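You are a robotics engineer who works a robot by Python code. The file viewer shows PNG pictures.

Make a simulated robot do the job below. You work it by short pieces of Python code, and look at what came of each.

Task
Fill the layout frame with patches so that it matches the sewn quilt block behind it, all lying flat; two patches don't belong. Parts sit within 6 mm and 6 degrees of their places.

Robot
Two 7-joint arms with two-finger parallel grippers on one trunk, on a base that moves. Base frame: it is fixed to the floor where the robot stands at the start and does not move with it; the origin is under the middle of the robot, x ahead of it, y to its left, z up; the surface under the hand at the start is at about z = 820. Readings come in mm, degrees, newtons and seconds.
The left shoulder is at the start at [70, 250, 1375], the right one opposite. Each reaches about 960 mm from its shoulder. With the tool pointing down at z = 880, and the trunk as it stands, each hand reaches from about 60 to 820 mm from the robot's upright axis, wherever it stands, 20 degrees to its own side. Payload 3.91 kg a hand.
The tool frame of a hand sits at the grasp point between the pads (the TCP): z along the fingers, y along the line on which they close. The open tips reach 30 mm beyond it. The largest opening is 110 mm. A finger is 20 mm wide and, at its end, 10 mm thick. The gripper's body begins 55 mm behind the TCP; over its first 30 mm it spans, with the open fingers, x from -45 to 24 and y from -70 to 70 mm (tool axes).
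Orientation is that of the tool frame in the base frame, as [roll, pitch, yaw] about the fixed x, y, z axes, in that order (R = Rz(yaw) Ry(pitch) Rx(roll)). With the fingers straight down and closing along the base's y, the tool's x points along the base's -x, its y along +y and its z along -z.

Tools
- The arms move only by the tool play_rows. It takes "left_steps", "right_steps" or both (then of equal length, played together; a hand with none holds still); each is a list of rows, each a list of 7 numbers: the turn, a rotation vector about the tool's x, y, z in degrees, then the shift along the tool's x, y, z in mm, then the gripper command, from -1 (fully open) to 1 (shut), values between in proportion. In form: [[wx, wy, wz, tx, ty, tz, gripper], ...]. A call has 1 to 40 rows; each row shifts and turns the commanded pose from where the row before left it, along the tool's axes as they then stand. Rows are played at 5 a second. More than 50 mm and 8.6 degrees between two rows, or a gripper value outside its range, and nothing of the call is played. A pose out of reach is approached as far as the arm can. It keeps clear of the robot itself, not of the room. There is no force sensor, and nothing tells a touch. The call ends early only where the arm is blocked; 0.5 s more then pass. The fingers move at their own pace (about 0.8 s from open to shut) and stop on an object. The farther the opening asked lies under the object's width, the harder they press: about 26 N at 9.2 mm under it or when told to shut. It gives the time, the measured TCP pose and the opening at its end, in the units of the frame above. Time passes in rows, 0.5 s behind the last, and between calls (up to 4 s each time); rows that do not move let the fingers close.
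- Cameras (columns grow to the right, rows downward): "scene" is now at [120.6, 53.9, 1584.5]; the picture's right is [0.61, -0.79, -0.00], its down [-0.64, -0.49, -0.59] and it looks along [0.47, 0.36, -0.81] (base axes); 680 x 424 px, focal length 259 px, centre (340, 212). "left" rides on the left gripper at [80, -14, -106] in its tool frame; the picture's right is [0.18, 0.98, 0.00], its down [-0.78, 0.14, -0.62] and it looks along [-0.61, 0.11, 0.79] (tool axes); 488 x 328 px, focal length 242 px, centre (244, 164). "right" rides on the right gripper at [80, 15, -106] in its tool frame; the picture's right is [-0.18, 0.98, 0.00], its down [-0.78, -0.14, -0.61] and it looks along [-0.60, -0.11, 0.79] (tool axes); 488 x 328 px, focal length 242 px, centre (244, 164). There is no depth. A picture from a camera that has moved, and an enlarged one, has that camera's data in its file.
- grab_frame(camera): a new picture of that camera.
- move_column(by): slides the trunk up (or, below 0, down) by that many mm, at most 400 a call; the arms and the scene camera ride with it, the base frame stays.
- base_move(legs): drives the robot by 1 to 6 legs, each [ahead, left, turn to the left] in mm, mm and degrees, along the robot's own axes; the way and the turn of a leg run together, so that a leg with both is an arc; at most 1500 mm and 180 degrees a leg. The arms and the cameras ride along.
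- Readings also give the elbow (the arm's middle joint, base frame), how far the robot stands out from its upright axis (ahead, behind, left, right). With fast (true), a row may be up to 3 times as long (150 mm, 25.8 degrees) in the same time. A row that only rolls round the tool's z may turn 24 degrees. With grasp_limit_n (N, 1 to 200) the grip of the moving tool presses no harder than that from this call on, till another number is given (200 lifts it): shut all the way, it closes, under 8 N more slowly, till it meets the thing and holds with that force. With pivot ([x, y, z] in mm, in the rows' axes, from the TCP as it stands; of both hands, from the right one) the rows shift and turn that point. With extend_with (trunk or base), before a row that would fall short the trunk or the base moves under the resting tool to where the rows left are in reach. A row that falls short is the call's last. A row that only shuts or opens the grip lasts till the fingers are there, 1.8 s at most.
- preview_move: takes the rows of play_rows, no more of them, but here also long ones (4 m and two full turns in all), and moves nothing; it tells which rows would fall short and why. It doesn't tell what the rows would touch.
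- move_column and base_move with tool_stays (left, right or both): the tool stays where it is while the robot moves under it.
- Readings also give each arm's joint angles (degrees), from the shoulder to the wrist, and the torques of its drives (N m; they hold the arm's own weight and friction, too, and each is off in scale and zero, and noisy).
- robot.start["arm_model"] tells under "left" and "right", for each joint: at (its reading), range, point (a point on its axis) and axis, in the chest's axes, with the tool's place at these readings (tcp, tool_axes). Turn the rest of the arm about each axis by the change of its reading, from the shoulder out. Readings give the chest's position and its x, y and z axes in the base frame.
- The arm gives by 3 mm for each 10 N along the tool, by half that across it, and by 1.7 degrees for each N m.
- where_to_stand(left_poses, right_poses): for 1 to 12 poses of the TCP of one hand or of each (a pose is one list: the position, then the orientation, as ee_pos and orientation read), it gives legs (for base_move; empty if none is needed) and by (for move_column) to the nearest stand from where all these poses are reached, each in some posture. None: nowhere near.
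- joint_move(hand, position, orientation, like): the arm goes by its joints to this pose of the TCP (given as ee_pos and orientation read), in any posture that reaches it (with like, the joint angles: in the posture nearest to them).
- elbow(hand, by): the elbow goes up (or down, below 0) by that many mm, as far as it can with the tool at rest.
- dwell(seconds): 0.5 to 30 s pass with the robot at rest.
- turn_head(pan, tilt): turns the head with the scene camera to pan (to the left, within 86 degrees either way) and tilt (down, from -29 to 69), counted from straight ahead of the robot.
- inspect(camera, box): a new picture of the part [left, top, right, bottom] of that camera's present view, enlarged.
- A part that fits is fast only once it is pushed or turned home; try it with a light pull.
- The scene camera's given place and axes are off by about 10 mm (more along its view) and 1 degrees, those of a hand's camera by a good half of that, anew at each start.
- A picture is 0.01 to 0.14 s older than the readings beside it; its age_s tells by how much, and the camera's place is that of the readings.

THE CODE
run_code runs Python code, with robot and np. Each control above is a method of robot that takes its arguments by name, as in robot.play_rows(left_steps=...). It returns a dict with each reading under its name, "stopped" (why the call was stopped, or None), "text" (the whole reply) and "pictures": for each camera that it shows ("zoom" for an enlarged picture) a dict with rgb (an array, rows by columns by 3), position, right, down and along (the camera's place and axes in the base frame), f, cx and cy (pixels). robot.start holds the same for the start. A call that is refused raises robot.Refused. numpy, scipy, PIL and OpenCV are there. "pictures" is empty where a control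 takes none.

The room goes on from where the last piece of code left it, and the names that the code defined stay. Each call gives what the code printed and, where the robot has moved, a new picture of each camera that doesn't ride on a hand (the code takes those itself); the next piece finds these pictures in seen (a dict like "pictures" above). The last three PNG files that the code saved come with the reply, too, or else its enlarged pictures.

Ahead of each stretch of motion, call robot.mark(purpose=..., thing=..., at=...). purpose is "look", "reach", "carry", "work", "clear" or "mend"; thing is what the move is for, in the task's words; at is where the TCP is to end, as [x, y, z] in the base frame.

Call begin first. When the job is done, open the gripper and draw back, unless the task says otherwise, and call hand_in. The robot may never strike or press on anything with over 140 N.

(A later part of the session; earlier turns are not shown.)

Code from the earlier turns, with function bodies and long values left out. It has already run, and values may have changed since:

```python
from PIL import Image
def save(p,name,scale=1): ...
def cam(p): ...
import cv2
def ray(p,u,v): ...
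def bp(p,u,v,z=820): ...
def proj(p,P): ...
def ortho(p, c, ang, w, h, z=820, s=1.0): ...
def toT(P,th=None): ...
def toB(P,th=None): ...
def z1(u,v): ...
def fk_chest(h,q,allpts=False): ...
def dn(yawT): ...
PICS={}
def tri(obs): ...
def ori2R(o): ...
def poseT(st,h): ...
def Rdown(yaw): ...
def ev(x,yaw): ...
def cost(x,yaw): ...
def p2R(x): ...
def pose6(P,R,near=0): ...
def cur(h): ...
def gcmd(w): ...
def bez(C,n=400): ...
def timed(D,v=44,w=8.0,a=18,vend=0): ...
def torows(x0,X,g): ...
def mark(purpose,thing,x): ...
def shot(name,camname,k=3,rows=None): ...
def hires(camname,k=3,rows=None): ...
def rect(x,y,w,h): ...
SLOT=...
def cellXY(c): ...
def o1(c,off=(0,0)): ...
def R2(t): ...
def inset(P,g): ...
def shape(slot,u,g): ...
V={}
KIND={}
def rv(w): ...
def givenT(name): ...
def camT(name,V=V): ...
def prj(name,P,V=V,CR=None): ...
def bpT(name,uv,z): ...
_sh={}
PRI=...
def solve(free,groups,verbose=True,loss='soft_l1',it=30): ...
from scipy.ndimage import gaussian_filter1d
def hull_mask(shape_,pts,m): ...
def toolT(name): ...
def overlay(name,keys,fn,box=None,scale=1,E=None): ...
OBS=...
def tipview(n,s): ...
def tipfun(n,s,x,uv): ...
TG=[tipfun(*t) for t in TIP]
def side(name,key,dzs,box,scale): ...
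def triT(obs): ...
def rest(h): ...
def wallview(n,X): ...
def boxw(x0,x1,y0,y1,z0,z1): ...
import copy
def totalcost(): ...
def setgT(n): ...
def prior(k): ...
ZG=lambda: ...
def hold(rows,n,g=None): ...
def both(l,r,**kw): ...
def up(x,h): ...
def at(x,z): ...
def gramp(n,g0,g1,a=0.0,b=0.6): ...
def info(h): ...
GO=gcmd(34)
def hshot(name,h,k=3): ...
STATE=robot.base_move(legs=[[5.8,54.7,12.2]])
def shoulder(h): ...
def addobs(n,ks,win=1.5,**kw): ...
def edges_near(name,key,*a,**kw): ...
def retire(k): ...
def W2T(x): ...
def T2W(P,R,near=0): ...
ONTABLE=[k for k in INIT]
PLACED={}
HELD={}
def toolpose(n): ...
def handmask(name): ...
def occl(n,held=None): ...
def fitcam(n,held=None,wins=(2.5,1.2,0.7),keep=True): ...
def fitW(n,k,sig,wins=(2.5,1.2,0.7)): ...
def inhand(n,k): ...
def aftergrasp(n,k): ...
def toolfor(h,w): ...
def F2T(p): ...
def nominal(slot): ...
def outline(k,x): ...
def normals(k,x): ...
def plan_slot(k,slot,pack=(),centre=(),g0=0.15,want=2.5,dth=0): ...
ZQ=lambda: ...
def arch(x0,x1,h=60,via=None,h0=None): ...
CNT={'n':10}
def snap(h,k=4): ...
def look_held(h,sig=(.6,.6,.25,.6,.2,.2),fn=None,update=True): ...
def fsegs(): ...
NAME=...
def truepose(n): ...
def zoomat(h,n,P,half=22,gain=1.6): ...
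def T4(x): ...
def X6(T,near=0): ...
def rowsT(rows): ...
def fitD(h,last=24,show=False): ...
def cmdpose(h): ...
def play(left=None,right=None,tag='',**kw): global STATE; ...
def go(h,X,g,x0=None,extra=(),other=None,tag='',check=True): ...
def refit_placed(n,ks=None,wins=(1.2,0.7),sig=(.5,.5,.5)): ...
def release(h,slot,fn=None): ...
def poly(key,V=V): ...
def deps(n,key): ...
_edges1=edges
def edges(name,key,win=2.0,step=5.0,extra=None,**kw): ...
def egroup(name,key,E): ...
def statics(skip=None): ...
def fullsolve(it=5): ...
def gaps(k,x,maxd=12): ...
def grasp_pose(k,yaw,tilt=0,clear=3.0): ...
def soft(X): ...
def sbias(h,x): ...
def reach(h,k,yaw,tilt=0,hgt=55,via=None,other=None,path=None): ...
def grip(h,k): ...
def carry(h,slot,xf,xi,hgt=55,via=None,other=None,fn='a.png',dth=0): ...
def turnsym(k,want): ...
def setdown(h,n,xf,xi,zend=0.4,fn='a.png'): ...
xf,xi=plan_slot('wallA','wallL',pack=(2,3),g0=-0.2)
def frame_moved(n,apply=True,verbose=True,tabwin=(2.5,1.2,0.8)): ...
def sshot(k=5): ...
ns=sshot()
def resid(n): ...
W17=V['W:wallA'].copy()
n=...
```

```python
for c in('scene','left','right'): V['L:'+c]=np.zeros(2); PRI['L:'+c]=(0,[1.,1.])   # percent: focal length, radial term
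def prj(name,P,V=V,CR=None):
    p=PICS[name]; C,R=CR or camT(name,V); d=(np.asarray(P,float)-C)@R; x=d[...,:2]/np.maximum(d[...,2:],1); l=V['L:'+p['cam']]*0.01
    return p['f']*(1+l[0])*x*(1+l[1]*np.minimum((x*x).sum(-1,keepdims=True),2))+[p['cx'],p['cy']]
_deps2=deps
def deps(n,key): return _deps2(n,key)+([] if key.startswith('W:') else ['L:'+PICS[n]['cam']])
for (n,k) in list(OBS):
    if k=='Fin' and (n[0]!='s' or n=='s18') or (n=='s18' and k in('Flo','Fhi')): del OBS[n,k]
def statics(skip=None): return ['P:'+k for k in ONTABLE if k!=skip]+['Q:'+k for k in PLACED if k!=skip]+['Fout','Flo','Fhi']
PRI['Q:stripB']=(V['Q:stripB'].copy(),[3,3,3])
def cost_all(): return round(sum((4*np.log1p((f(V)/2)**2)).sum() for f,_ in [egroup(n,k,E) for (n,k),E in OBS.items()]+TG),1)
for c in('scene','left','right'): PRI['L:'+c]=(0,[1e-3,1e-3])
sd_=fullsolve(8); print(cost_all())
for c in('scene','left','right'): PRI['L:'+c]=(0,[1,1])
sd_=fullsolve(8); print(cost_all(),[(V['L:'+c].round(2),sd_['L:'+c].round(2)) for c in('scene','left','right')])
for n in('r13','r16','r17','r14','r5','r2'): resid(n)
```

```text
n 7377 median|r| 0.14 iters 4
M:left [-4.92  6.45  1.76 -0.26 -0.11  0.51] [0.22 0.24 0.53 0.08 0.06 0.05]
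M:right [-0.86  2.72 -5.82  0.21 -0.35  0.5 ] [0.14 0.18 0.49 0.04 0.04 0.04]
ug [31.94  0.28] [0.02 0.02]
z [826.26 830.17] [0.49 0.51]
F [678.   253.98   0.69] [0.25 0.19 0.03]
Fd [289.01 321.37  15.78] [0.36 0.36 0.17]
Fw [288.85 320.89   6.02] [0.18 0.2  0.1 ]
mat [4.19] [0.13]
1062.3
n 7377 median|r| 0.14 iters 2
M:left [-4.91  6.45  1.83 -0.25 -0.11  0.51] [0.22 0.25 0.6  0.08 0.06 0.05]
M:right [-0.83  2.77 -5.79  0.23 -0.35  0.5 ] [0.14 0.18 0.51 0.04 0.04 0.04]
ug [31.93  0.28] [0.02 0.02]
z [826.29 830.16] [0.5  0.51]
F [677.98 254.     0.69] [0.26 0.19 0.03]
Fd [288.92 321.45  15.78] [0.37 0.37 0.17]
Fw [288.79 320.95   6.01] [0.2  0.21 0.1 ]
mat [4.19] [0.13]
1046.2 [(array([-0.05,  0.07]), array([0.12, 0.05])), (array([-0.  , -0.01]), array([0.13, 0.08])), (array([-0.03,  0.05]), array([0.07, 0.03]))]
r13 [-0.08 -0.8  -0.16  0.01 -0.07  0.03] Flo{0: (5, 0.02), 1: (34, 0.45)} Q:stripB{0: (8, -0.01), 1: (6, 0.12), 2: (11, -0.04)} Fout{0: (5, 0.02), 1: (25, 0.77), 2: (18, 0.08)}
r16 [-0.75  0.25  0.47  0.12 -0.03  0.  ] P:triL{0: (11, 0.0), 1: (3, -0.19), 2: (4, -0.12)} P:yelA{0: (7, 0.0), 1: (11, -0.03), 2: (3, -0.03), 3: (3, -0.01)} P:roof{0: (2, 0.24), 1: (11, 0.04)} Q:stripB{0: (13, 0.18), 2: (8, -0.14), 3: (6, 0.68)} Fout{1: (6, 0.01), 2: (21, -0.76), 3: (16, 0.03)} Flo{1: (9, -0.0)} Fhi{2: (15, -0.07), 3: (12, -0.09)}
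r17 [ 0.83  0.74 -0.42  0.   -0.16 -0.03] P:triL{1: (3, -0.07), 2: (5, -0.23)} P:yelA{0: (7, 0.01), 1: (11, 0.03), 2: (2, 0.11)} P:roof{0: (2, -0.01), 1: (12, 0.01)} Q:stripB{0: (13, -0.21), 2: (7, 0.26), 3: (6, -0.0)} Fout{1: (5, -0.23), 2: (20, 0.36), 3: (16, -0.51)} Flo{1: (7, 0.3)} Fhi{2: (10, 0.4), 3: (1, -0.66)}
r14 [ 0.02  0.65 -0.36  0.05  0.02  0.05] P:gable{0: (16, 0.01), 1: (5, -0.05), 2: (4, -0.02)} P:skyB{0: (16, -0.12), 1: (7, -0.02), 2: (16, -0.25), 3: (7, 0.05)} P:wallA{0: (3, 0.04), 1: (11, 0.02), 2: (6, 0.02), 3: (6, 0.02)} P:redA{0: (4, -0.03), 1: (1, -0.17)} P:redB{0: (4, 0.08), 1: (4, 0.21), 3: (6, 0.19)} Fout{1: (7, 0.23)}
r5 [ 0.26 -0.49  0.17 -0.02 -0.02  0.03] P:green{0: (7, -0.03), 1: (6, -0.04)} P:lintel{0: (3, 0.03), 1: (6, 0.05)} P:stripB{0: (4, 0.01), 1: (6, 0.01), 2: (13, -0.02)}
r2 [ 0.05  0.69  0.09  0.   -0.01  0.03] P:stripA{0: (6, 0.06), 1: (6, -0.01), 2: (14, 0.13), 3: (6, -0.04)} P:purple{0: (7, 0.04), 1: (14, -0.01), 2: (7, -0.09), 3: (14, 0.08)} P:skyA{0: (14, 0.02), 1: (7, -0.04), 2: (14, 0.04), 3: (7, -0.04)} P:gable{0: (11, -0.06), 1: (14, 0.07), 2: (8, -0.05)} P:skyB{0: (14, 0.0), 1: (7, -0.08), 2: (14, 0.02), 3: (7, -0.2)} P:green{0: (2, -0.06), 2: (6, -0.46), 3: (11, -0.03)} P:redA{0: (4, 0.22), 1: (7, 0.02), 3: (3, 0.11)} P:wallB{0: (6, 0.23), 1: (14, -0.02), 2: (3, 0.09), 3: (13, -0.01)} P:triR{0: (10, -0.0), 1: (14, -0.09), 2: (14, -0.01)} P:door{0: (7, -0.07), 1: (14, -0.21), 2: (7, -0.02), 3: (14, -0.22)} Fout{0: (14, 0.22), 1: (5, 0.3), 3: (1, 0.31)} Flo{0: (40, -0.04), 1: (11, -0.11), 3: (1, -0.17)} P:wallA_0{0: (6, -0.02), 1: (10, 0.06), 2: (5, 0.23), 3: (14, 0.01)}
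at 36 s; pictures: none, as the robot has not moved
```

```python
for (n,k) in list(OBS):
    if k[0] in'FQ' and n in('r12','r13','r16','r17','s18'): del OBS[n,k]
for c in('scene','left','right'): PRI['L:'+c]=(0,[1e-3,1e-3]); V['L:'+c][:]=0
PRI['mat']=(4,[.05]); sd_=fullsolve(6)
def toF(x,V=V): return np.array([*(R2(-V['F'][2])@(np.asarray(x[:2])-V['F'][:2])),x[2]-V['F'][2]])
def fromF(x,V=V): return np.array([*(V['F'][:2]+R2(V['F'][2])@np.asarray(x[:2])),x[2]+V['F'][2]])
V['Q:stripB']=toF(V['Q:stripB'])
_poly2=poly; _A12=np.stack([np.cos(-np.arange(12)*np.pi/6),np.sin(-np.arange(12)*np.pi/6)],1)
def shp(k):
    kk=(KIND[k],*V['ug'])
    if kk not in _sh: _sh[kk]=shape(KIND[k],*V['ug'])
    return _sh[kk]
def outline(k,x): return shp(k)@R2(x[2]).T+x[:2]
def poly(key,V=V):
    if key[:2] in('Q:','k:'):
        k=key[2:]; x=fromF(V['Q:'+k],V); z=V['z'][0]+V['mat'][0]
        if key[0]=='k': return np.c_[_A12*6.25+x[:2],np.full(12,z+V['knob'][1])]
        O=outline(k,x); return np.c_[O,np.full(len(O),z)]
    return _poly2(key,V)
def deps(n,key):
    d=['S:'+n]
    if key[0]=='W': return d+[key]
    if key[0]=='F': return d+['F','Fw']
    if key[0]=='Q': return d+['F',key]
    return d+[key]
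_edges2=edges
def edges(name,key,win=2.0,step=5.0,extra=None,**kw):
    if key not in('Flo','Fhi'): return _edges1(name,key,win,step,extra,**kw)
    PICS[name]['placed']=[]; E=_edges2(name,key,win,step,extra)
    if not len(E): return E
    Pg=poly(key); i=E[:,0].astype(int); c=Pg[i]*(1-E[:,1:2])+np.roll(Pg,-1,0)[i]*E[:,1:2]
    pl=[poly('Q:'+j)[:,:2].astype(np.float32) for j in PLACED]+[poly('W:'+v[0])[:,:2].astype(np.float32) for v in HELD.values() if V['W:'+v[0]][2]<ZQ()+4]
    return E[[all(cv2.pointPolygonTest(O,(float(q[0]),float(q[1])),True)<-6 for O in pl) for q in c]]
def nominal(slot): return np.array([*(cellXY(SLOT[slot]).mean(0)*V['ug'][0]),0.])
def gaps(k,x,maxd=12):
    Pg=outline(k,x); obs=[outline(j,V['Q:'+j]) for j in PLACED if j!=k]
    Fi=(np.array([[1,1],[1,-1],[-1,-1],[-1,1]])*V['Fw'][:2]/2)[::-1]; segs=[(O[i],O[(i+1)%len(O)]) for O in obs+[Fi] for i in range(len(O))]
    out=[]
    for i in range(len(Pg)):
        a,b=Pg[i],Pg[(i+1)%len(Pg)]; L=np.linalg.norm(b-a); e=(b-a)/L; nr=np.array([-e[1],e[0]]); best=maxd
        for c,d in segs:
            e2=(d-c)/np.linalg.norm(d-c)
            if e2@e>-0.98: continue
            s0,s1=(d-a)@e,(c-a)@e; lo,hi=max(s0,0),min(s1,L)
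            if hi-lo<7: continue
            for s in(lo,hi):
                dist=((d+(c-d)*(s-s0)/(s1-s0))-a)@nr
                if dist>-8: best=min(best,dist)
        out.append(best)
    return np.array(out)
def fitcam(n,held=None,wins=(2.2,1.2,0.8),fsig=(.5,.5,.12),qsig=(.25,.25,.25),loose=None,show=True):
    PRI['F']=(V['F'].copy(),fsig); F0=V['F'].copy(); old={k:V['Q:'+k].copy() for k in PLACED}
    for k in PLACED: PRI['Q:'+k]=(old[k],(1,1,1) if k==loose else qsig)
    for j,w in enumerate(wins):
        ex=occl(n,held); Es={k:edges(n,k,w,extra=ex,step=4.5) for k in statics(held)}; Es={k:E for k,E in Es.items() if len(E)>=3}
        if not Es: return {},None
        fr=['S:'+n]+(['F'] if sum(len(E) for k,E in Es.items() if k[0] in'FQ')>40 else [])+[k for k in Es if k[0]=='Q' and (j>0 or k[2:]==loose) and len(Es[k])>=8]
        sd=solve(fr,[egroup(n,k,E) for k,E in Es.items()],verbose=False,it=8)
    mv={k:(V['Q:'+k]-old[k]).round(2).tolist() for k in PLACED if np.abs(V['Q:'+k]-old[k]).max()>0.2}
    rr_=np.concatenate([egroup(n,k,E)[0].mm(V) for k,E in Es.items()])
    if show and (mv or np.abs(V['F']-F0).max()>0.15): print('   ',n,'frame',(V['F']-F0).round(2),'patches',mv,'res',np.median(np.abs(rr_)).round(2))
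    LAST['Es']=Es
    return Es,sd['S:'+n]
LAST={}
def Wf(k): w=V['W:'+k]; return toF([w[0],w[1],w[3]])
def look_held(h,sig=(.6,.6,.15,.6,.15,.15),fn=None,n=None):
    k,t,R=HELD[h]; n=n or snap(h)
    def place_W():
        Pt,Rt=toolpose(n); V['W:'+k]=T2W(Pt+Rt@t,Rt@R,near=0)
    place_W(); Es,sd=fitcam(n,k); place_W(); w0=V['W:'+k].copy()
    E,sdw,med,inl=fitW(n,k,sig); HELD[h]=(k,*inhand(n,k)); w=V['W:'+k]
    print(n,'S',V['S:'+n].round(2),'n',sum(map(len,Es.values())),'| in frame',Wf(k).round(2),'dz',round(w[2]-ZQ(),2),'tilt',w[4:].round(2),'slip',np.abs(w-w0).max().round(2),'fit',len(E),round(inl,2),'gaps',gaps(k,Wf(k)).round(2))
    if fn: overlay(n,[q for q in statics(k) if q[0]!='F']+['W:'+k]+fsegs(),fn,[0,0,1952,860],0.8,list(Es.values())+[E])
    return n
def fsegs():
    Pg=poly('Fhi'); out=[]
    for i in range(4):
        D=np.linspace(Pg[i],Pg[(i+1)%4],9); out+=[D[j:j+2] for j in range(8)]
    return out
def Tplace(h,x,z): x=fromF(x); return toolfor(h,[x[0],x[1],ZQ()+z,x[2],0,0])
def carry(h,xi,hgt=55,via=None,other=None,fn='a.png',z=13):
    k=HELD[h][0]; xh=Tplace(h,xi,z); xh[:3]-=sbias(h,xh)
    X=soft(arch(cmdpose(h),xh,hgt,via)); mark('carry',NAME[k],xh); go(h,X,1,other=other,tag='hover')
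    assert 9<STATE[h+'_grip_width']<13
    return look_held(h,fn=fn)
def setdown(h,n,xf,xi,zend=0.4,fn='a.png'):
    k=HELD[h][0]; dz=V['W:'+k][2]-ZQ(); T=lambda x,z:Tplace(h,x,z)
    x0=truepose(n); X=[T(xi,max(dz-2,9)),T(xi,7),T(xi,4)]
    if np.linalg.norm((xf-xi)[:2])>0.3: X+=[T(xi+(xf-xi)*.3,1.9),T(xi+(xf-xi)*.8,1.1),T(xf,zend)]
    else: X+=[T(xf,1.6),T(xf,zend)]
    X=np.array(X); mark('carry',NAME[k],X[-1])
    r0=cur(h); go(h,X,1,x0=x0,tag='set'); n2=look_held(h,sig=(.8,.8,.25,1,.4,.4),fn=fn)
    print('   asked',(X[-1]-x0).round(2),'read',(cur(h)-r0).round(2),'seen',(truepose(n2)-x0).round(2),'target',xf.round(2)); return n2
def release(h,slot,fn=None):
    k=HELD[h][0]; mark('clear',NAME[k],cur(h)); play(**{h:[[0.,0,0,0,0,0,gcmd(24)]]})
    V['Q:'+k]=Wf(k); PLACED[k]=slot; del HELD[h]
    n=snap(h); Es,_=fitcam(n,loose=k)
    print('released',k,n,'S',V['S:'+n].round(2),'Q',V['Q:'+k].round(2),'off nominal',(V['Q:'+k]-nominal(slot)).round(1),'gaps',gaps(k,V['Q:'+k]).round(2))
    if fn: overlay(n,[q for q in statics() if q[0]!='F']+fsegs(),fn,[0,0,1952,860],0.8,list(Es.values()))
    return n
for n in('r13','r16'):
    if n=='r16': V['W:wallA']=np.array([585.16,391.62,841.24,.87,-.11,-.34]); look_held('right',n=n)
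    else: HK=HELD.pop('right'); fitcam(n,loose='stripB'); HELD['right']=HK
    print(V['F'],V['Q:stripB'],gaps('stripB',V['Q:stripB']))
look_held('right',n='r17',fn='a.png'); print(V['F'],V['Q:stripB'],gaps('stripB',V['Q:stripB']))
Pg=poly('W:wallA')
ims=[zoomat('right','r17',p) for p in(Pg[2],Pg[3],Pg[0]+[-12,0,0],poly('Q:stripB')[3])]
Image.fromarray(np.vstack([np.hstack(ims[:2]),np.hstack(ims[2:])])).save('b.png')
```

```text
n 6833 median|r| 0.13 iters 2
M:left [-4.94  6.41  2.11 -0.25 -0.1   0.5 ] [0.22 0.24 0.56 0.08 0.06 0.05]
M:right [-0.9   2.8  -5.38  0.25 -0.33  0.5 ] [0.15 0.19 0.53 0.04 0.04 0.04]
ug [31.97  0.29] [0.02 0.02]
z [825.85 829.82] [0.53 0.54]
F [678.04 253.95   0.71] [0.27 0.22 0.03]
Fd [289.13 321.34  15.58] [0.39 0.38 0.18]
Fw [289.02 321.14   5.8 ] [0.21 0.26 0.16]
mat [4.] [0.05]
    r13 frame [ 0.4   0.61 -0.07] patches {'stripB': [-0.47, -0.83, 0.08]} res 0.23
[678.44193295 254.56982281   0.63843517] [-123.99096076  -65.21159692   -0.18903515] [12.         -0.31564648  0.51435278 12.        ]
    r16 frame [ 0.21 -0.24  0.11] patches {} res 0.03
r16 S [-0.5   0.62  0.09  0.04 -0.07  0.  ] n 168 | in frame [-91.02 138.67   0.18] dz 11.04 tilt [-0.08 -0.51] slip 0.26 fit 28 1.0 gaps [12.   12.    1.77  2.05]
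[678.64777022 254.32914054   0.74526905] [-123.82751651  -65.36881018   -0.25442704] [12.         -0.49491184  0.56957107 12.        ]
    r17 frame [-0.06 -0.62 -0.02] patches {} res 0.04
r17 S [ 0.64  0.25  0.08  0.01 -0.09  0.04] n 129 | in frame [-92.95 140.48  -0.53] dz 1.8 tilt [-0.22 -0.01] slip 0.26 fit 28 1.0 gaps [12.   12.   -0.27 -0.07]
[678.58584102 253.71196283   0.72750373] [-123.67757303  -65.38473687   -0.21556506] [12.         -0.49774865  0.78420232 12.        ]
at 36 s; pictures: a.png, b.png
```

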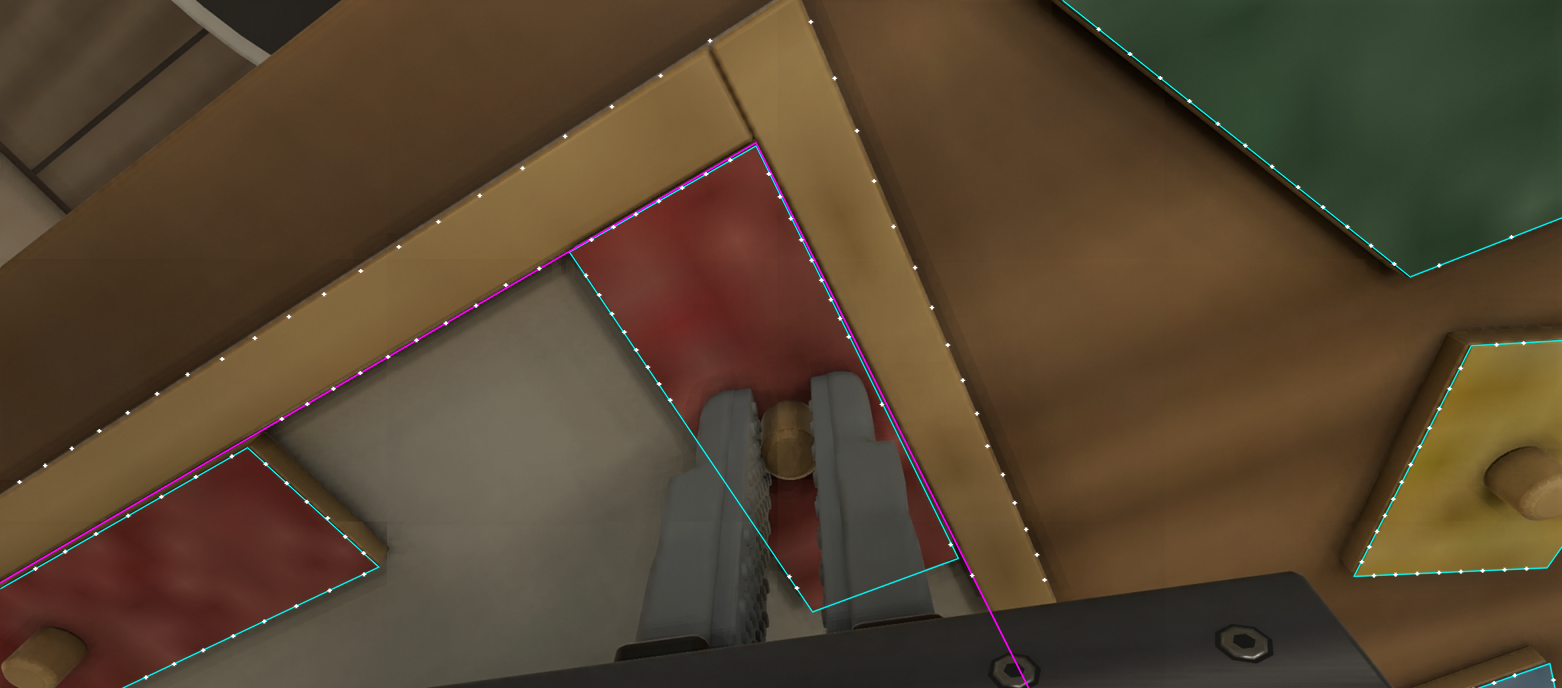

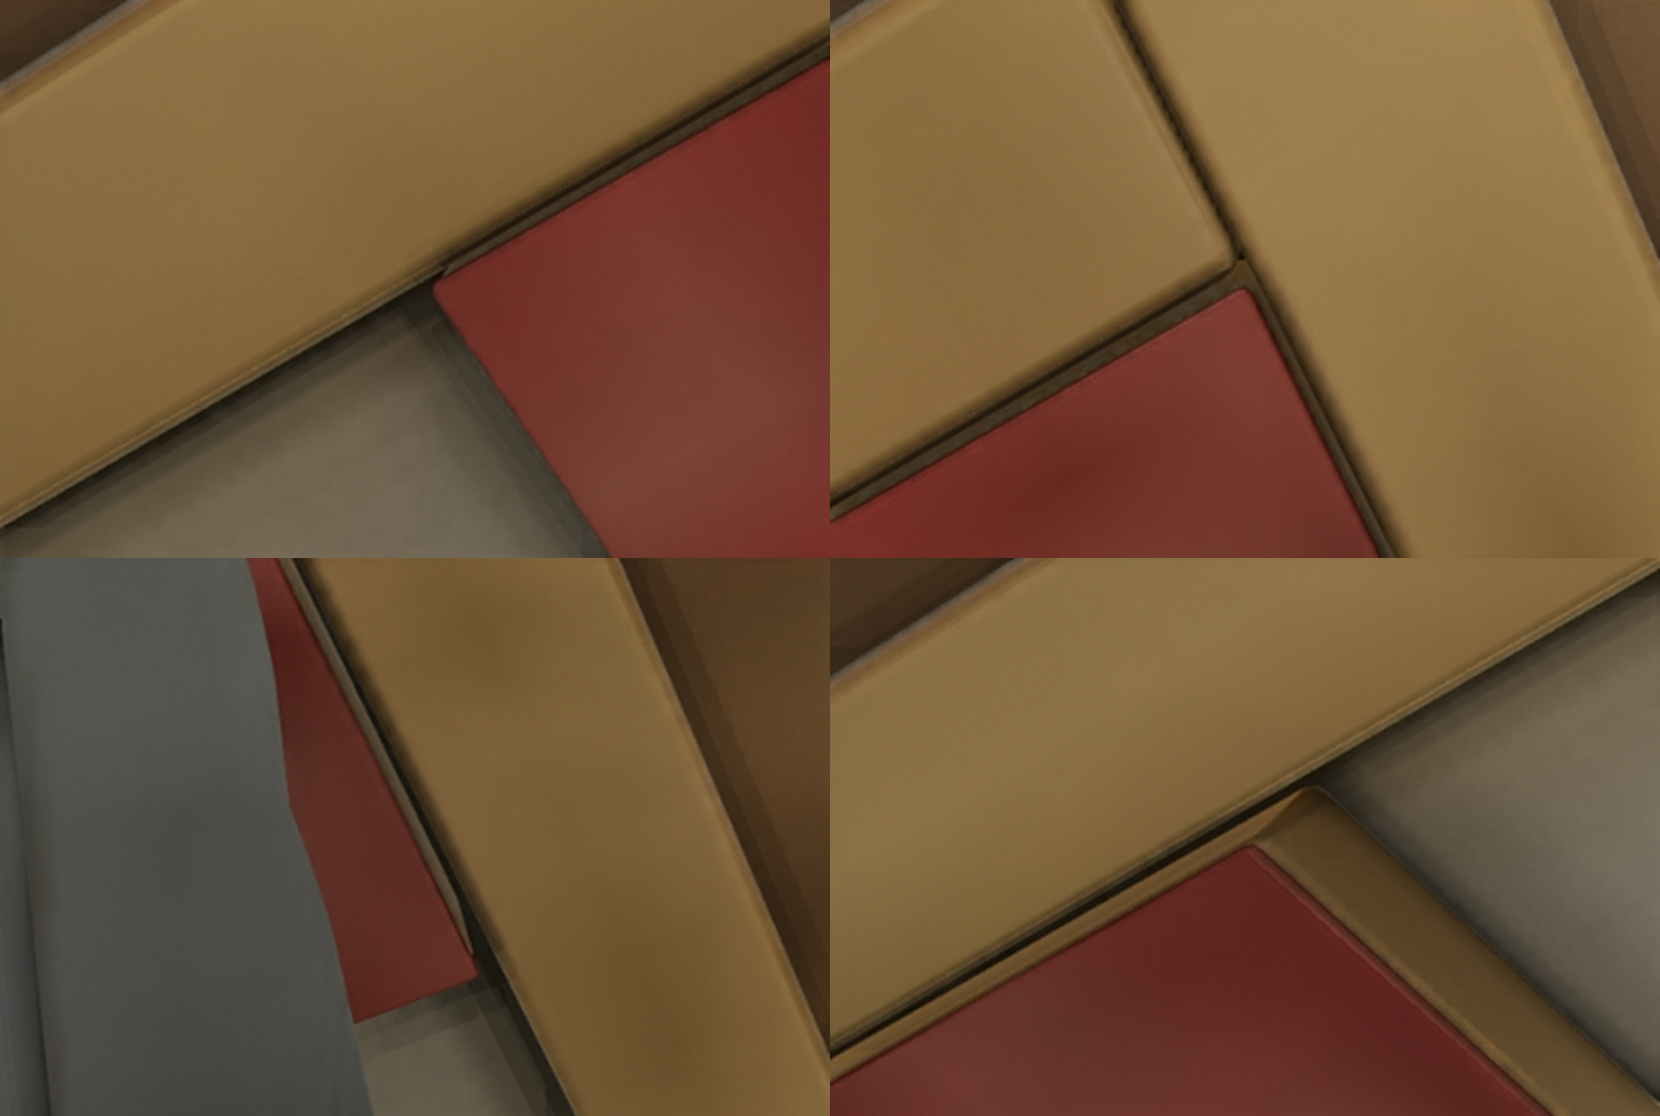

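```python
Vk=copy.deepcopy(V)
W16=np.array([585.16,391.62,841.24,.87,-.11,-.34]); W17=V['W:wallA'].copy()
EE={}
for n,w in(('r16',W16),('r17',W17)):
    V['W:wallA']=w; ex=occl(n,'wallA')
    for k in statics('wallA'):
        E=edges(n,k,1.5,extra=ex,step=4)
        if len(E)>=3: EE[n,k]=E
V['W:wallA']=W17
PRI['F']=(V['F'].copy(),[1,1,.3]); PRI['Q:stripB']=(V['Q:stripB'].copy(),[1,1,.5])
obj=['P:triL','P:yelA','P:roof']
for k in obj: PRI[k]=(V[k].copy(),[.5,.5,.2])
sd=solve(['S:r16','S:r17','F','Q:stripB']+obj,[egroup(n,k,E) for (n,k),E in EE.items()],it=20)
for n in('r16','r17'):
    print(n,V['S:'+n].round(2),sd['S:'+n].round(2),truepose(n).round(2))
    for (m,k),E in EE.items():
        if m==n:
            r_=egroup(n,k,E)[0].mm(V); print('  ',k,{int(e):(int((E[:,0]==e).sum()),round(float(np.median(r_[E[:,0]==e])),2),round(float(np.std(r_[E[:,0]==e])),2)) for e in set(E[:,0])})
for k in obj+['F','Q:stripB']: print(k,(V[k]-Vk[k]).round(2))
for k in obj: del PRI[k]
print(gaps('stripB',V['Q:stripB']))
```

```text
n 287 median|r| 0.33 iters 4
r16 [-0.55  0.23  0.4   0.06 -0.02  0.04] [0.29 0.3  0.22 0.03 0.05 0.06] [583.92 392.05 873.3  -15.77  -0.19  -0.16]
   P:triL {0: (13, -0.02, 0.01), 1: (3, -0.12, 0.03), 2: (4, -0.07, 0.11)}
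   P:yelA {0: (9, 0.03, 0.01), 1: (13, -0.01, 0.05), 2: (4, 0.02, 0.05), 3: (3, 0.03, 0.01)}
   P:roof {0: (2, 0.07, 0.01), 1: (11, -0.01, 0.02)}
   Q:stripB {0: (13, 0.06, 0.03), 2: (8, -0.1, 0.41), 3: (7, 0.22, 0.25)}
   Fout {1: (6, -0.68, 0.15), 2: (21, -0.77, 0.41), 3: (16, -0.24, 0.24)}
   Flo {1: (9, 0.1, 0.2)}
   Fhi {2: (10, 0.09, 0.03), 3: (4, 0.02, 0.18)}
r17 [ 0.8   0.37 -0.2  -0.02 -0.13  0.02] [0.29 0.29 0.22 0.03 0.05 0.06] [582.43 393.84 863.68 -16.28  -0.42   0.3 ]
   P:triL {1: (3, -0.06, 0.03), 2: (4, -0.13, 0.09)}
   P:yelA {0: (9, 0.03, 0.01), 1: (13, 0.02, 0.06), 2: (3, 0.09, 0.03)}
   P:roof {0: (2, -0.05, 0.01), 1: (12, -0.0, 0.02)}
   Q:stripB {0: (13, -0.15, 0.03), 2: (7, 0.09, 0.46), 3: (7, -0.05, 0.21)}
   Fout {1: (4, -1.0, 0.16), 2: (20, -0.02, 0.46), 3: (16, -0.57, 0.29)}
   Flo {1: (7, 0.29, 0.09)}
   Fhi {2: (10, 0.27, 0.02), 3: (1, -0.44, 0.0)}
P:triL [-0.1  -0.14 -0.04]
P:yelA [ 0.03 -0.12  0.04]
P:roof [-0.06 -0.16  0.03]
F [-0.17  0.01 -0.04]
Q:stripB [0.28 0.05 0.07]
[12.         -0.42776789  1.17310388 12.        ]
at 36 s; pictures: none, as the robot has not moved
```

```python
V.clear(); V.update(Vk)
V['tf']=np.array([0.6]); PRI['tf']=(.6,[.15])
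WOOD={}
def woodcol(name):
    p=PICS[name]; c=p['cam']
    if c not in WOOD:
        n0={'left':'l0','right':'r1','scene':'s1'}[c]; Pg=(poly('Fin')+poly('Fout'))/2
        D=np.vstack([np.linspace(Pg[i],Pg[(i+1)%4],30) for i in range(4)]); q=prj(n0,D).astype(int); H,W=PICS[n0]['rgb'].shape[:2]
        q=q[(q[:,0]>0)&(q[:,0]<W)&(q[:,1]>0)&(q[:,1]<H)]; q=q[handmask(n0)[q[:,1],q[:,0]]==0]
        w=np.median(PICS[n0]['rgb'][q[:,1],q[:,0]],0); WOOD[c]=w/np.linalg.norm(w)
    return WOOD[c]
def edgesP(name,key,win=2.0,step=5.0,extra=None,nmax=None,**kw):
    p=PICS[name]; img=p['rgb']; H,W=img.shape[:2]; CR=camT(name); m=handmask(name); Pg=poly(key); out=[]; nmax=nmax or (36 if key[0]=='W' else 20); wd=woodcol(name)
    for i in range(len(Pg)):
        a,b=Pg[i],Pg[(i+1)%len(Pg)]; L=np.linalg.norm(b-a); e=(b-a)/L; nrm=np.array([-e[1],e[0],0]); mg=3.5 if len(Pg)==4 else 8
        facing=(CR[0]-a)@nrm>0; dz=np.array([0,0,-V['tf'][0]*facing])
        for t in np.linspace(mg+1.5,L-mg-1.5,int(min(nmax,max(4,(L-8)//step))))/L:
            c=a+(b-a)*t+dz
            if ((c-CR[0])@CR[1])[2]<40: continue
            q0,qt,qn=prj(name,[c,c+e,c+nrm],CR=CR)
            if not(0<q0[0]<W and 0<q0[1]<H): continue
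            tv=qt-q0; st=np.linalg.norm(tv); tv/=st; nv=np.array([-tv[1],tv[0]]); sn=(qn-q0)@nv
            if sn<0: nv=-nv; sn=-sn
            r=max(win*sn,2.5); sig=max(0.8,0.1*sn); ss=np.arange(-r-3*sig-2,r+3*sig+.01,0.5); hw=2.0*st; tt=np.linspace(-hw,hw,max(3,int(hw*1.5)))
            g=q0+ss[:,None,None]*nv+tt[None,:,None]*tv
            if g[...,0].min()<1 or g[...,1].min()<1 or g[...,0].max()>W-2 or g[...,1].max()>H-2: continue
            gi=g.astype(int)
            if m[gi[...,1],gi[...,0]].any() or (extra is not None and extra[gi[...,1],gi[...,0]].any()): continue
            g=(g-.5).astype(np.float32); pr=cv2.remap(img,g[...,0],g[...,1],cv2.INTER_LINEAR).astype(float).mean(1)
            f=pr[:4].mean(0); nn=f-wd*(f@wd); amp=np.linalg.norm(nn); d=gaussian_filter1d(pr,sig*2,axis=0,order=1,mode='nearest')*2
            if amp>0.2*np.linalg.norm(f): mag=-(d@nn)/amp; ref=amp*0.35; frac=0.5
            elif key[2:6] in('chim',):
                lum=d.mean(1,keepdims=True); mag=np.sqrt(((d-lum)**2).sum(1)*2.0+lum[:,0]**2*1.5); ref=6; frac=0.45
            elif key[2:5] in('yel','lin','gab'):
                v=nn/(amp+1e-6)+0.25*wd; mag=-(d@v); ref=(f@v)*0.25; frac=0.5
            else: continue
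            pk=np.where((np.abs(ss[1:-1])<=r)&(mag[1:-1]>=mag[:-2])&(mag[1:-1]>mag[2:]))[0]+1
            if not len(pk): continue
            mx=mag[pk].max()
            if mx*np.hypot(sig,1.3)*2.5<max(ref,3): continue
            j=pk[mag[pk]>=frac*mx][0]; s=ss[j]+0.25*(mag[j-1]-mag[j+1])/(mag[j-1]-2*mag[j]+mag[j+1])
            out.append((i,t,*(q0+s*nv),*nv,sn,facing))
    return np.array(out)
_edges3=edges
def edges(name,key,win=2.0,step=5.0,extra=None,**kw):
    return edgesP(name,key,win,step,extra,**kw) if key[0] in'PQW' else _edges3(name,key,win,step,extra,**kw)
def egroup(name,key,E):
    i=E[:,0].astype(int); t=E[:,1:2]; uv=E[:,2:4]; nv=E[:,4:6]; s=np.sqrt(0.6**2+(0.12*E[:,6])**2)*(1.5 if PICS[name]['cam']=='scene' else 1)
    sb={'Fin':0.5,'Fout':0.6,'Flo':0.15,'Fhi':0.08}.get(key,0.12 if key[2:5] in('yel','lin','gab','chi') else 0.06)+0.15/np.median(E[:,6])
    fz=np.c_[0*t,0*t,-E[:,7:8]] if E.shape[1]>7 else 0
    def raw(V):
        Pg=poly(key,V); c=Pg[i]*(1-t)+np.roll(Pg,-1,0)[i]*t+fz*V['tf'][0]
        return ((prj(name,c,V)-uv)*nv).sum(1)/s
    r0=raw(V); A=np.eye(len(i))
    for e in set(i):
        m=np.where(i==e)[0]; m=m[np.abs(r0[m]-np.median(r0[m]))<3]
        if not len(m): continue
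        u_=sb*E[m,6]/s[m]; q=u_@u_; A[np.ix_(m,m)]-=(1-1/np.sqrt(1+q))*np.outer(u_,u_)/q
    f=lambda V:A@raw(V); f.raw=raw; f.mm=lambda V:raw(V)*s/E[:,6]
    return f,deps(name,key)
def deps(n,key):
    d=['S:'+n]
    if GLOBAL[0]: d+=['M:'+PICS[n]['cam'],'z','ug','tf','Fd']+(['base0'] if n in('s0','l0','r0') else [])+(['mat'] if key[0]=='Q' else [])
    if key[0]=='W': return d+[key]
    if key[0]=='F': return d+['F','Fw']
    if key[0]=='Q': return d+['F',key]
    return d+[key]
GLOBAL=[True]
for (n,k) in list(OBS):
    if k[0]=='P':
        E=edges(n,k,1.2)
        if len(E)>=4: OBS[n,k]=E
        else: del OBS[n,k]
for kk,E in EE.items():
    if kk[0]=='r16':
        V['W:wallA']=W16; OBS[kk]=edges(*kk,1.4,extra=occl('r16','wallA'),step=4) if kk[1][0] in'PQ' else E
V['W:wallA']=W17
for k in('Q:stripB','Flo','Fout'): OBS['r13',k]=edges('r13',k,1.6,step=4)
OBS={k:E for k,E in OBS.items() if len(E)>=3}
PRI.pop('F'); PRI['Q:stripB']=(V['Q:stripB'].copy(),[3,3,3])
sd_=fullsolve(8); print(V['tf'],sd_['tf'],gaps('stripB',V['Q:stripB']))
for n in('r13','r16','r14','r5'): resid(n)
GLOBAL[0]=False
```

```text
n 6924 median|r| 0.12 iters 3
M:left [-5.01  6.51  1.73 -0.25 -0.08  0.49] [0.23 0.26 0.55 0.08 0.07 0.06]
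M:right [-0.93  2.69 -5.95  0.2  -0.33  0.53] [0.15 0.19 0.51 0.04 0.04 0.04]
ug [31.95  0.29] [0.02 0.02]
z [826.32 830.2 ] [0.52 0.53]
F [678.09 254.04   0.69] [0.27 0.2  0.03]
Fd [289.19 321.33  15.41] [0.38 0.37 0.17]
Fw [289.05 321.22   6.03] [0.2  0.22 0.13]
mat [4.02] [0.05]
[0.25143137] [0.05575568] [12.         -0.1748325   0.62684203 12.        ]
r13 [-0.27 -1.21  0.06 -0.04 -0.06  0.08] Q:stripB{0: (8, -0.13), 1: (7, 0.04), 2: (8, -0.22)} Flo{0: (5, 0.13), 1: (34, 0.01)} Fout{0: (5, -0.37), 1: (24, -0.29), 2: (18, -0.51)}
r16 [-0.53  0.5   0.1   0.08 -0.06 -0.  ] P:triL{0: (13, 0.01), 1: (3, -0.14), 2: (5, -0.06)} P:yelA{0: (9, 0.06), 1: (13, 0.14), 2: (4, 0.05), 3: (3, 0.04)} P:roof{0: (3, 0.16), 1: (14, 0.06)} Q:stripB{0: (9, -0.13), 2: (7, -0.03), 3: (5, 0.47)} Fout{1: (6, -0.34), 2: (21, -0.97), 3: (16, -0.48)} Flo{1: (9, 0.18)} Fhi{2: (10, 0.13), 3: (4, -0.08)}
r14 [ 0.03  0.54 -0.17  0.05  0.03  0.06] P:gable{0: (20, 0.05), 1: (7, -0.01), 2: (4, -0.01)} P:skyB{0: (17, 0.0), 1: (7, -0.06), 2: (17, -0.04), 3: (7, -0.03)} P:wallA{0: (1, -0.08), 1: (7, -0.01), 2: (6, -0.01), 3: (4, -0.03)} P:redB{0: (3, -0.04), 1: (1, 0.06), 3: (3, -0.01)} Fout{1: (7, -0.07)}
r5 [ 0.26 -0.4  -0.14 -0.03 -0.04 -0.09] P:green{0: (7, 0.05), 1: (6, 0.01)} P:lintel{0: (4, -0.02), 1: (6, 0.08)} P:stripB{0: (6, -0.04), 1: (6, -0.0), 2: (12, 0.02)}
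at 36 s; pictures: none, as the robot has not moved
```

```python
look_held('right',n='r17')
n=release('right','wallL','b.png')
turnsym('door',-54); print(V['P:door'])
n=reach('right','door',10,tilt=15,hgt=65)
overlay(n,statics()+['K:door'],'a.png',[0,0,1952,860],0.8); info('right')
```

```text
r17 frame [-0.53  0.08  0.01] patches {'stripB': [0.78, -0.05, -0.02]} res 0.18
r17 S [ 0.81  0.47 -0.49  0.01 -0.17  0.02] n 126 | in frame [-91.96 140.29  -0.55] dz 0.86 tilt [-0.24 -0.09] slip 0.33 fit 17 1.0 gaps [12.   12.    0.75  0.14]
    r19 frame [ 0.53 -0.23 -0.14] patches {'stripB': [-0.22, -0.03, 0.17], 'wallA': [-0.84, -0.01, 0.24]} res 0.11
released wallA r19 S [-0.83  0.15 -0.2  -0.06 -0.01 -0.05] Q [-92.8  140.28  -0.31] off nominal [-0.9  0.5 -0.3] gaps [12.   12.   -0.01  0.36]
[1023.3105316  -271.98350041   54.77189168]
right 24 rows, off by [-0.45  0.2   1.17  0.11  0.13  0.02] w 33.0 elbow [ 637. -214. 1207.] q7 -20.8 t 42.0
r20 S [-0.98 -0.4  -0.56 -0.01 -0.08 -0.03] knob in tool [ 1.7   0.   29.97] tip clearance 3.81 edges 40 True
right pose [1018.11 -272.64  862.1    10.11    2.73  -14.75] cam [ 1.1   0.92  1.16  0.07  0.08 -0.18] w 33.0 q [47.1, 52.2, -62.5, 37.2, 87.1, -51.1, -20.8] elbow [ 637. -214. 1207.] out [657.0, 290.0, 708.0, 743.0] t 42.0
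at 42 s; pictures: scene, b.png, a.png
```

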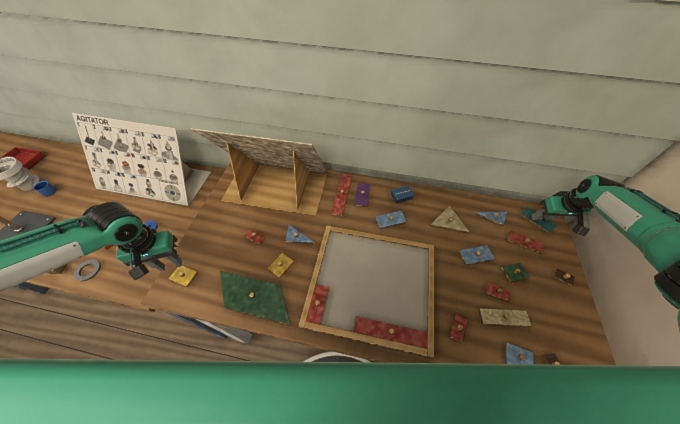

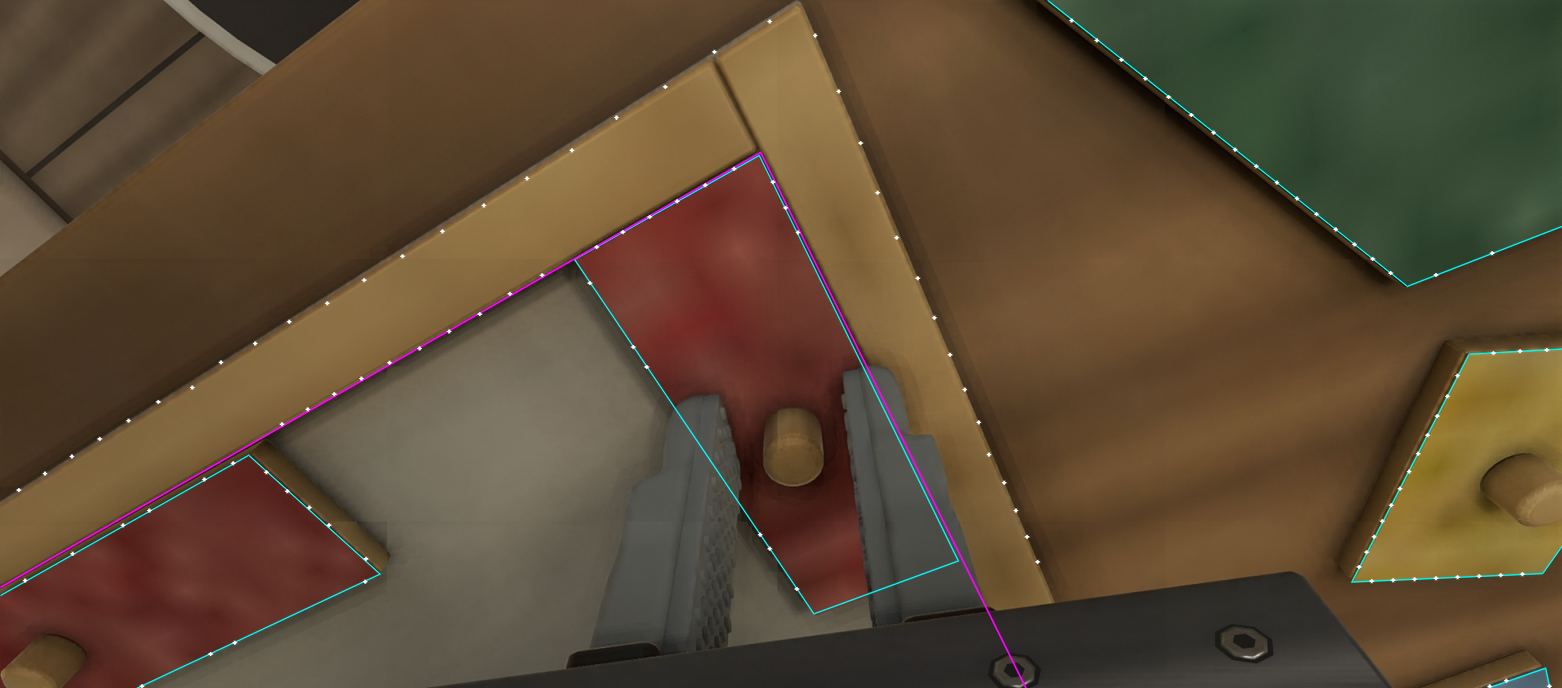

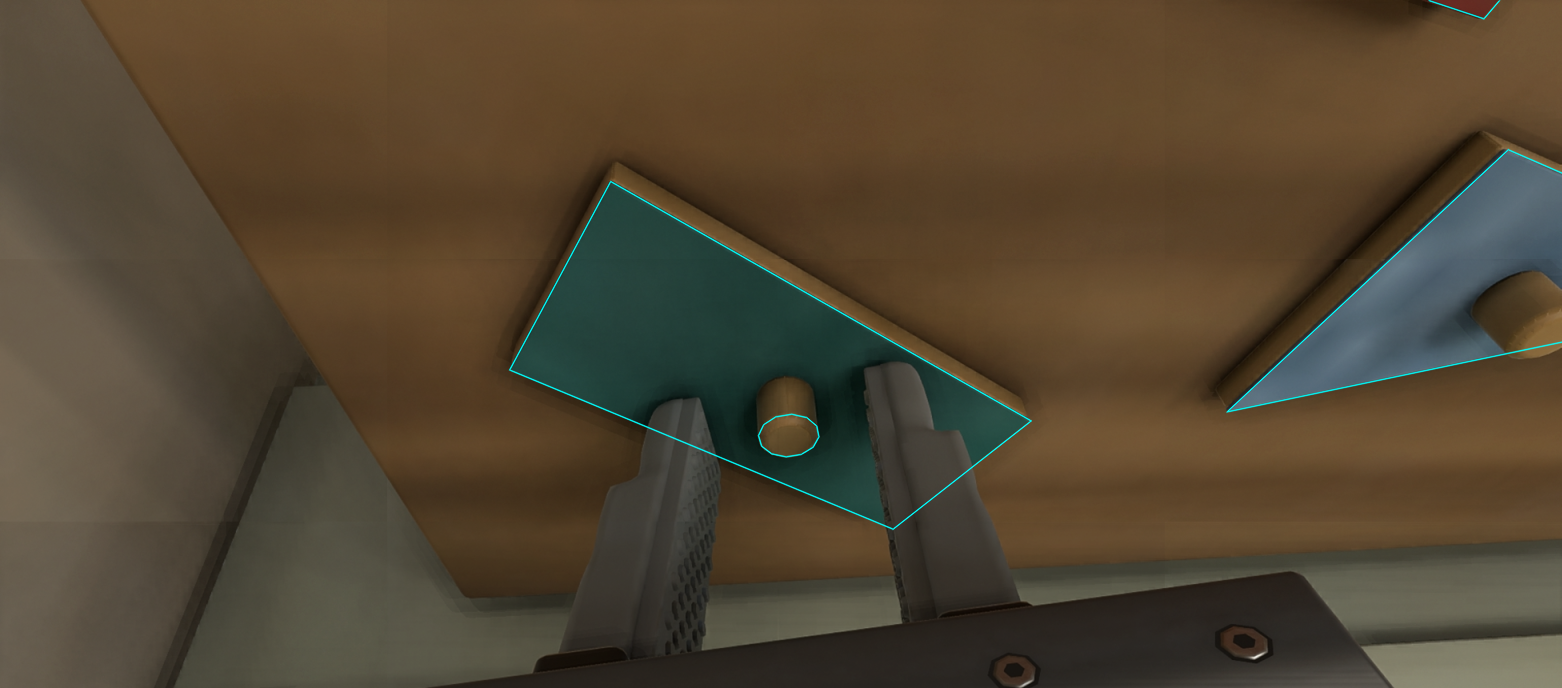

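```python
import types
def edgesP(name,key,win=2.0,step=5.0,extra=None,nmax=None,**kw):
    p=PICS[name]; img=p['rgb']; H,W=img.shape[:2]; CR=camT(name); m=handmask(name); Pg=poly(key); out=[]; nmax=nmax or (36 if key[0]=='W' else 20); wd=woodcol(name)
    for i in range(len(Pg)):
        a,b=Pg[i],Pg[(i+1)%len(Pg)]; L=np.linalg.norm(b-a); e=(b-a)/L; nrm=np.array([-e[1],e[0],0]); mg=3.5 if len(Pg)==4 else 8
        facing=(CR[0]-a)@nrm>0; dz=np.array([0,0,-V['tf'][0]*facing])
        for t in np.linspace(mg+1.5,L-mg-1.5,int(min(nmax,max(4,(L-8)//step))))/L:
            c=a+(b-a)*t+dz
            if ((c-CR[0])@CR[1])[2]<40: continue
            q0,qt,qn=prj(name,[c,c+e,c+nrm],CR=CR)
            if not(0<q0[0]<W and 0<q0[1]<H): continue
            tv=qt-q0; st=np.linalg.norm(tv); tv/=st; nv=np.array([-tv[1],tv[0]]); sn=(qn-q0)@nv
            if sn<0: nv=-nv; sn=-sn
            r=max(win*sn,2.5); sig=max(0.8,0.1*sn); ss=np.arange(-r-3*sig-2,r+3*sig+.01,0.5); hw=2.0*st; tt=np.linspace(-hw,hw,max(3,int(hw*1.5)))
            g=q0+ss[:,None,None]*nv+tt[None,:,None]*tv
            if g[...,0].min()<1 or g[...,1].min()<1 or g[...,0].max()>W-2 or g[...,1].max()>H-2: continue
            gi=g.astype(int)
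            if m[gi[...,1],gi[...,0]].any() or (extra is not None and extra[gi[...,1],gi[...,0]].any()): continue
            g=(g-.5).astype(np.float32); pr=cv2.remap(img,g[...,0],g[...,1],cv2.INTER_LINEAR).astype(float).mean(1)
            f=pr[:4].mean(0); nn=f-wd*(f@wd); amp=np.linalg.norm(nn); d=gaussian_filter1d(pr,sig*2,axis=0,order=1,mode='nearest')*2
            if key[2:6]=='chim':
                lum=d.mean(1,keepdims=True); mag=np.sqrt(((d-lum)**2).sum(1)*2.0+lum[:,0]**2*1.5); ref=6; frac=0.45
            elif key[2:5] in('yel','lin','gab'):
                v=nn/(amp+1e-6)+0.25*wd; mag=-(d@v); ref=(f@v)*0.2; frac=0.5
            elif amp>0.1*np.linalg.norm(f): mag=-(d@nn)/amp; ref=amp*0.3; frac=0.5
            else: continue
            pk=np.where((np.abs(ss[1:-1])<=r)&(mag[1:-1]>=mag[:-2])&(mag[1:-1]>mag[2:]))[0]+1
            if not len(pk): continue
            mx=mag[pk].max()
            if mx*np.hypot(sig,1.3)*2.5<max(ref,3): continue
            j=pk[mag[pk]>=frac*mx][0]; s=ss[j]+0.25*(mag[j-1]-mag[j+1])/(mag[j-1]-2*mag[j]+mag[j+1])
            out.append((i,t,*(q0+s*nv),*nv,sn,facing))
    return np.array(out)
def showres(n,Es):
    for k,E in Es.items():
        r_=egroup(n,k,E)[0].mm(V); print('  ',k,{int(e):(int((E[:,0]==e).sum()),round(float(np.median(r_[E[:,0]==e])),2),round(float(np.std(r_[E[:,0]==e])),2)) for e in set(E[:,0])})
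Es,_=fitcam('r19'); showres('r19',Es); print(V['F'],V['S:r19'].round(2))
for k in PLACED: print(k,V['Q:'+k].round(2),gaps(k,V['Q:'+k]).round(2))
def grip(h,k,n=None):
    rows=[]
    if n:
        Pt,Rt=toolpose(n); low=min((Pt+Rt@[x,0,30])[2] for x in(-10,10))-V['z'][0]
        if low>3.5: rows=[[0.,0,0,*map(float,Rt.T@[0,0,2.2-low]),GO]]
    mark('reach',NAME[k],cur(h)); r=play(**{h:rows+[[0.,0,0,0,0,0,1.]]},tag='grip'); w=r[h+'_grip_width']; assert 9<w<13,w
    n=snap(h); aftergrasp(n,k); return n
grip('right','door','r20')
xf,xi=plan_slot('door','door',pack=(2,3),g0=0.0); print(xf,xi)
n=carry('right',xi,hgt=60)
```

```text
r19 frame [-0.34  0.27  0.02] patches {'stripB': [0.38, 0.2, -0.06], 'wallA': [0.54, 0.05, -0.03]} res 0.13
   P:triL {0: (4, 0.01, 0.01), 1: (3, -0.09, 0.03), 2: (5, -0.17, 0.03)}
   P:yelA {0: (8, 0.07, 0.04), 1: (12, 0.19, 0.1), 2: (3, 0.17, 0.05)}
   P:roof {0: (2, 0.01, 0.0), 1: (16, -0.03, 0.04)}
   Q:stripB {0: (16, -0.13, 0.02), 2: (9, -0.06, 0.01), 3: (6, -0.38, 0.38)}
   Q:wallA {0: (1, -0.62, 0.0), 1: (11, -0.05, 0.02), 2: (6, 0.05, 0.04), 3: (8, -0.06, 0.02)}
   Fout {1: (5, -0.65, 0.25), 2: (21, 0.6, 0.47), 3: (15, -0.59, 0.27)}
   Flo {1: (7, 0.24, 0.16)}
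   Fhi {2: (10, 0.71, 0.18)}
[677.74879205 254.15914974   0.592227  ] [-0.7   0.43 -0.59 -0.09 -0.07 -0.06]
stripB [-122.91  -65.03   -0.13] [12.   -0.03  1.72 12.  ]
wallA [-92.26 140.33  -0.34] [12.   12.    0.52  0.29]
grasp door S [ 0.18 -0.55  0.33  0.03 -0.14 -0.03] n 22 W [1022.96 -271.3   826.44   54.73    0.03   -0.07] fit 46 0.06 1.0 in hand [ 2.69 -0.1  34.55]
[-92.88873783  96.66884183   0.        ] [-90.38873783  94.16884183   0.        ]
right 23 rows, off by [-3.15  0.32 -1.44  0.13  0.02  0.22] w 11.1 elbow [ 589.   14. 1029.] q7 140.3 t 48.2
    r22 frame [ 0.2  -0.13  0.14] patches {'stripB': [-0.69, 0.07, -0.04], 'wallA': [-0.33, -0.46, -0.08]} res 0.16
r22 S [-0.09  0.84  0.5   0.   -0.12  0.16] n 193 | in frame [-93.32  95.8    0.09] dz 12.08 tilt [0.1  0.27] slip 0.24 fit 46 1.0 gaps [12.   12.   -0.47  0.26]
at 48 s; pictures: scene, a.png
```

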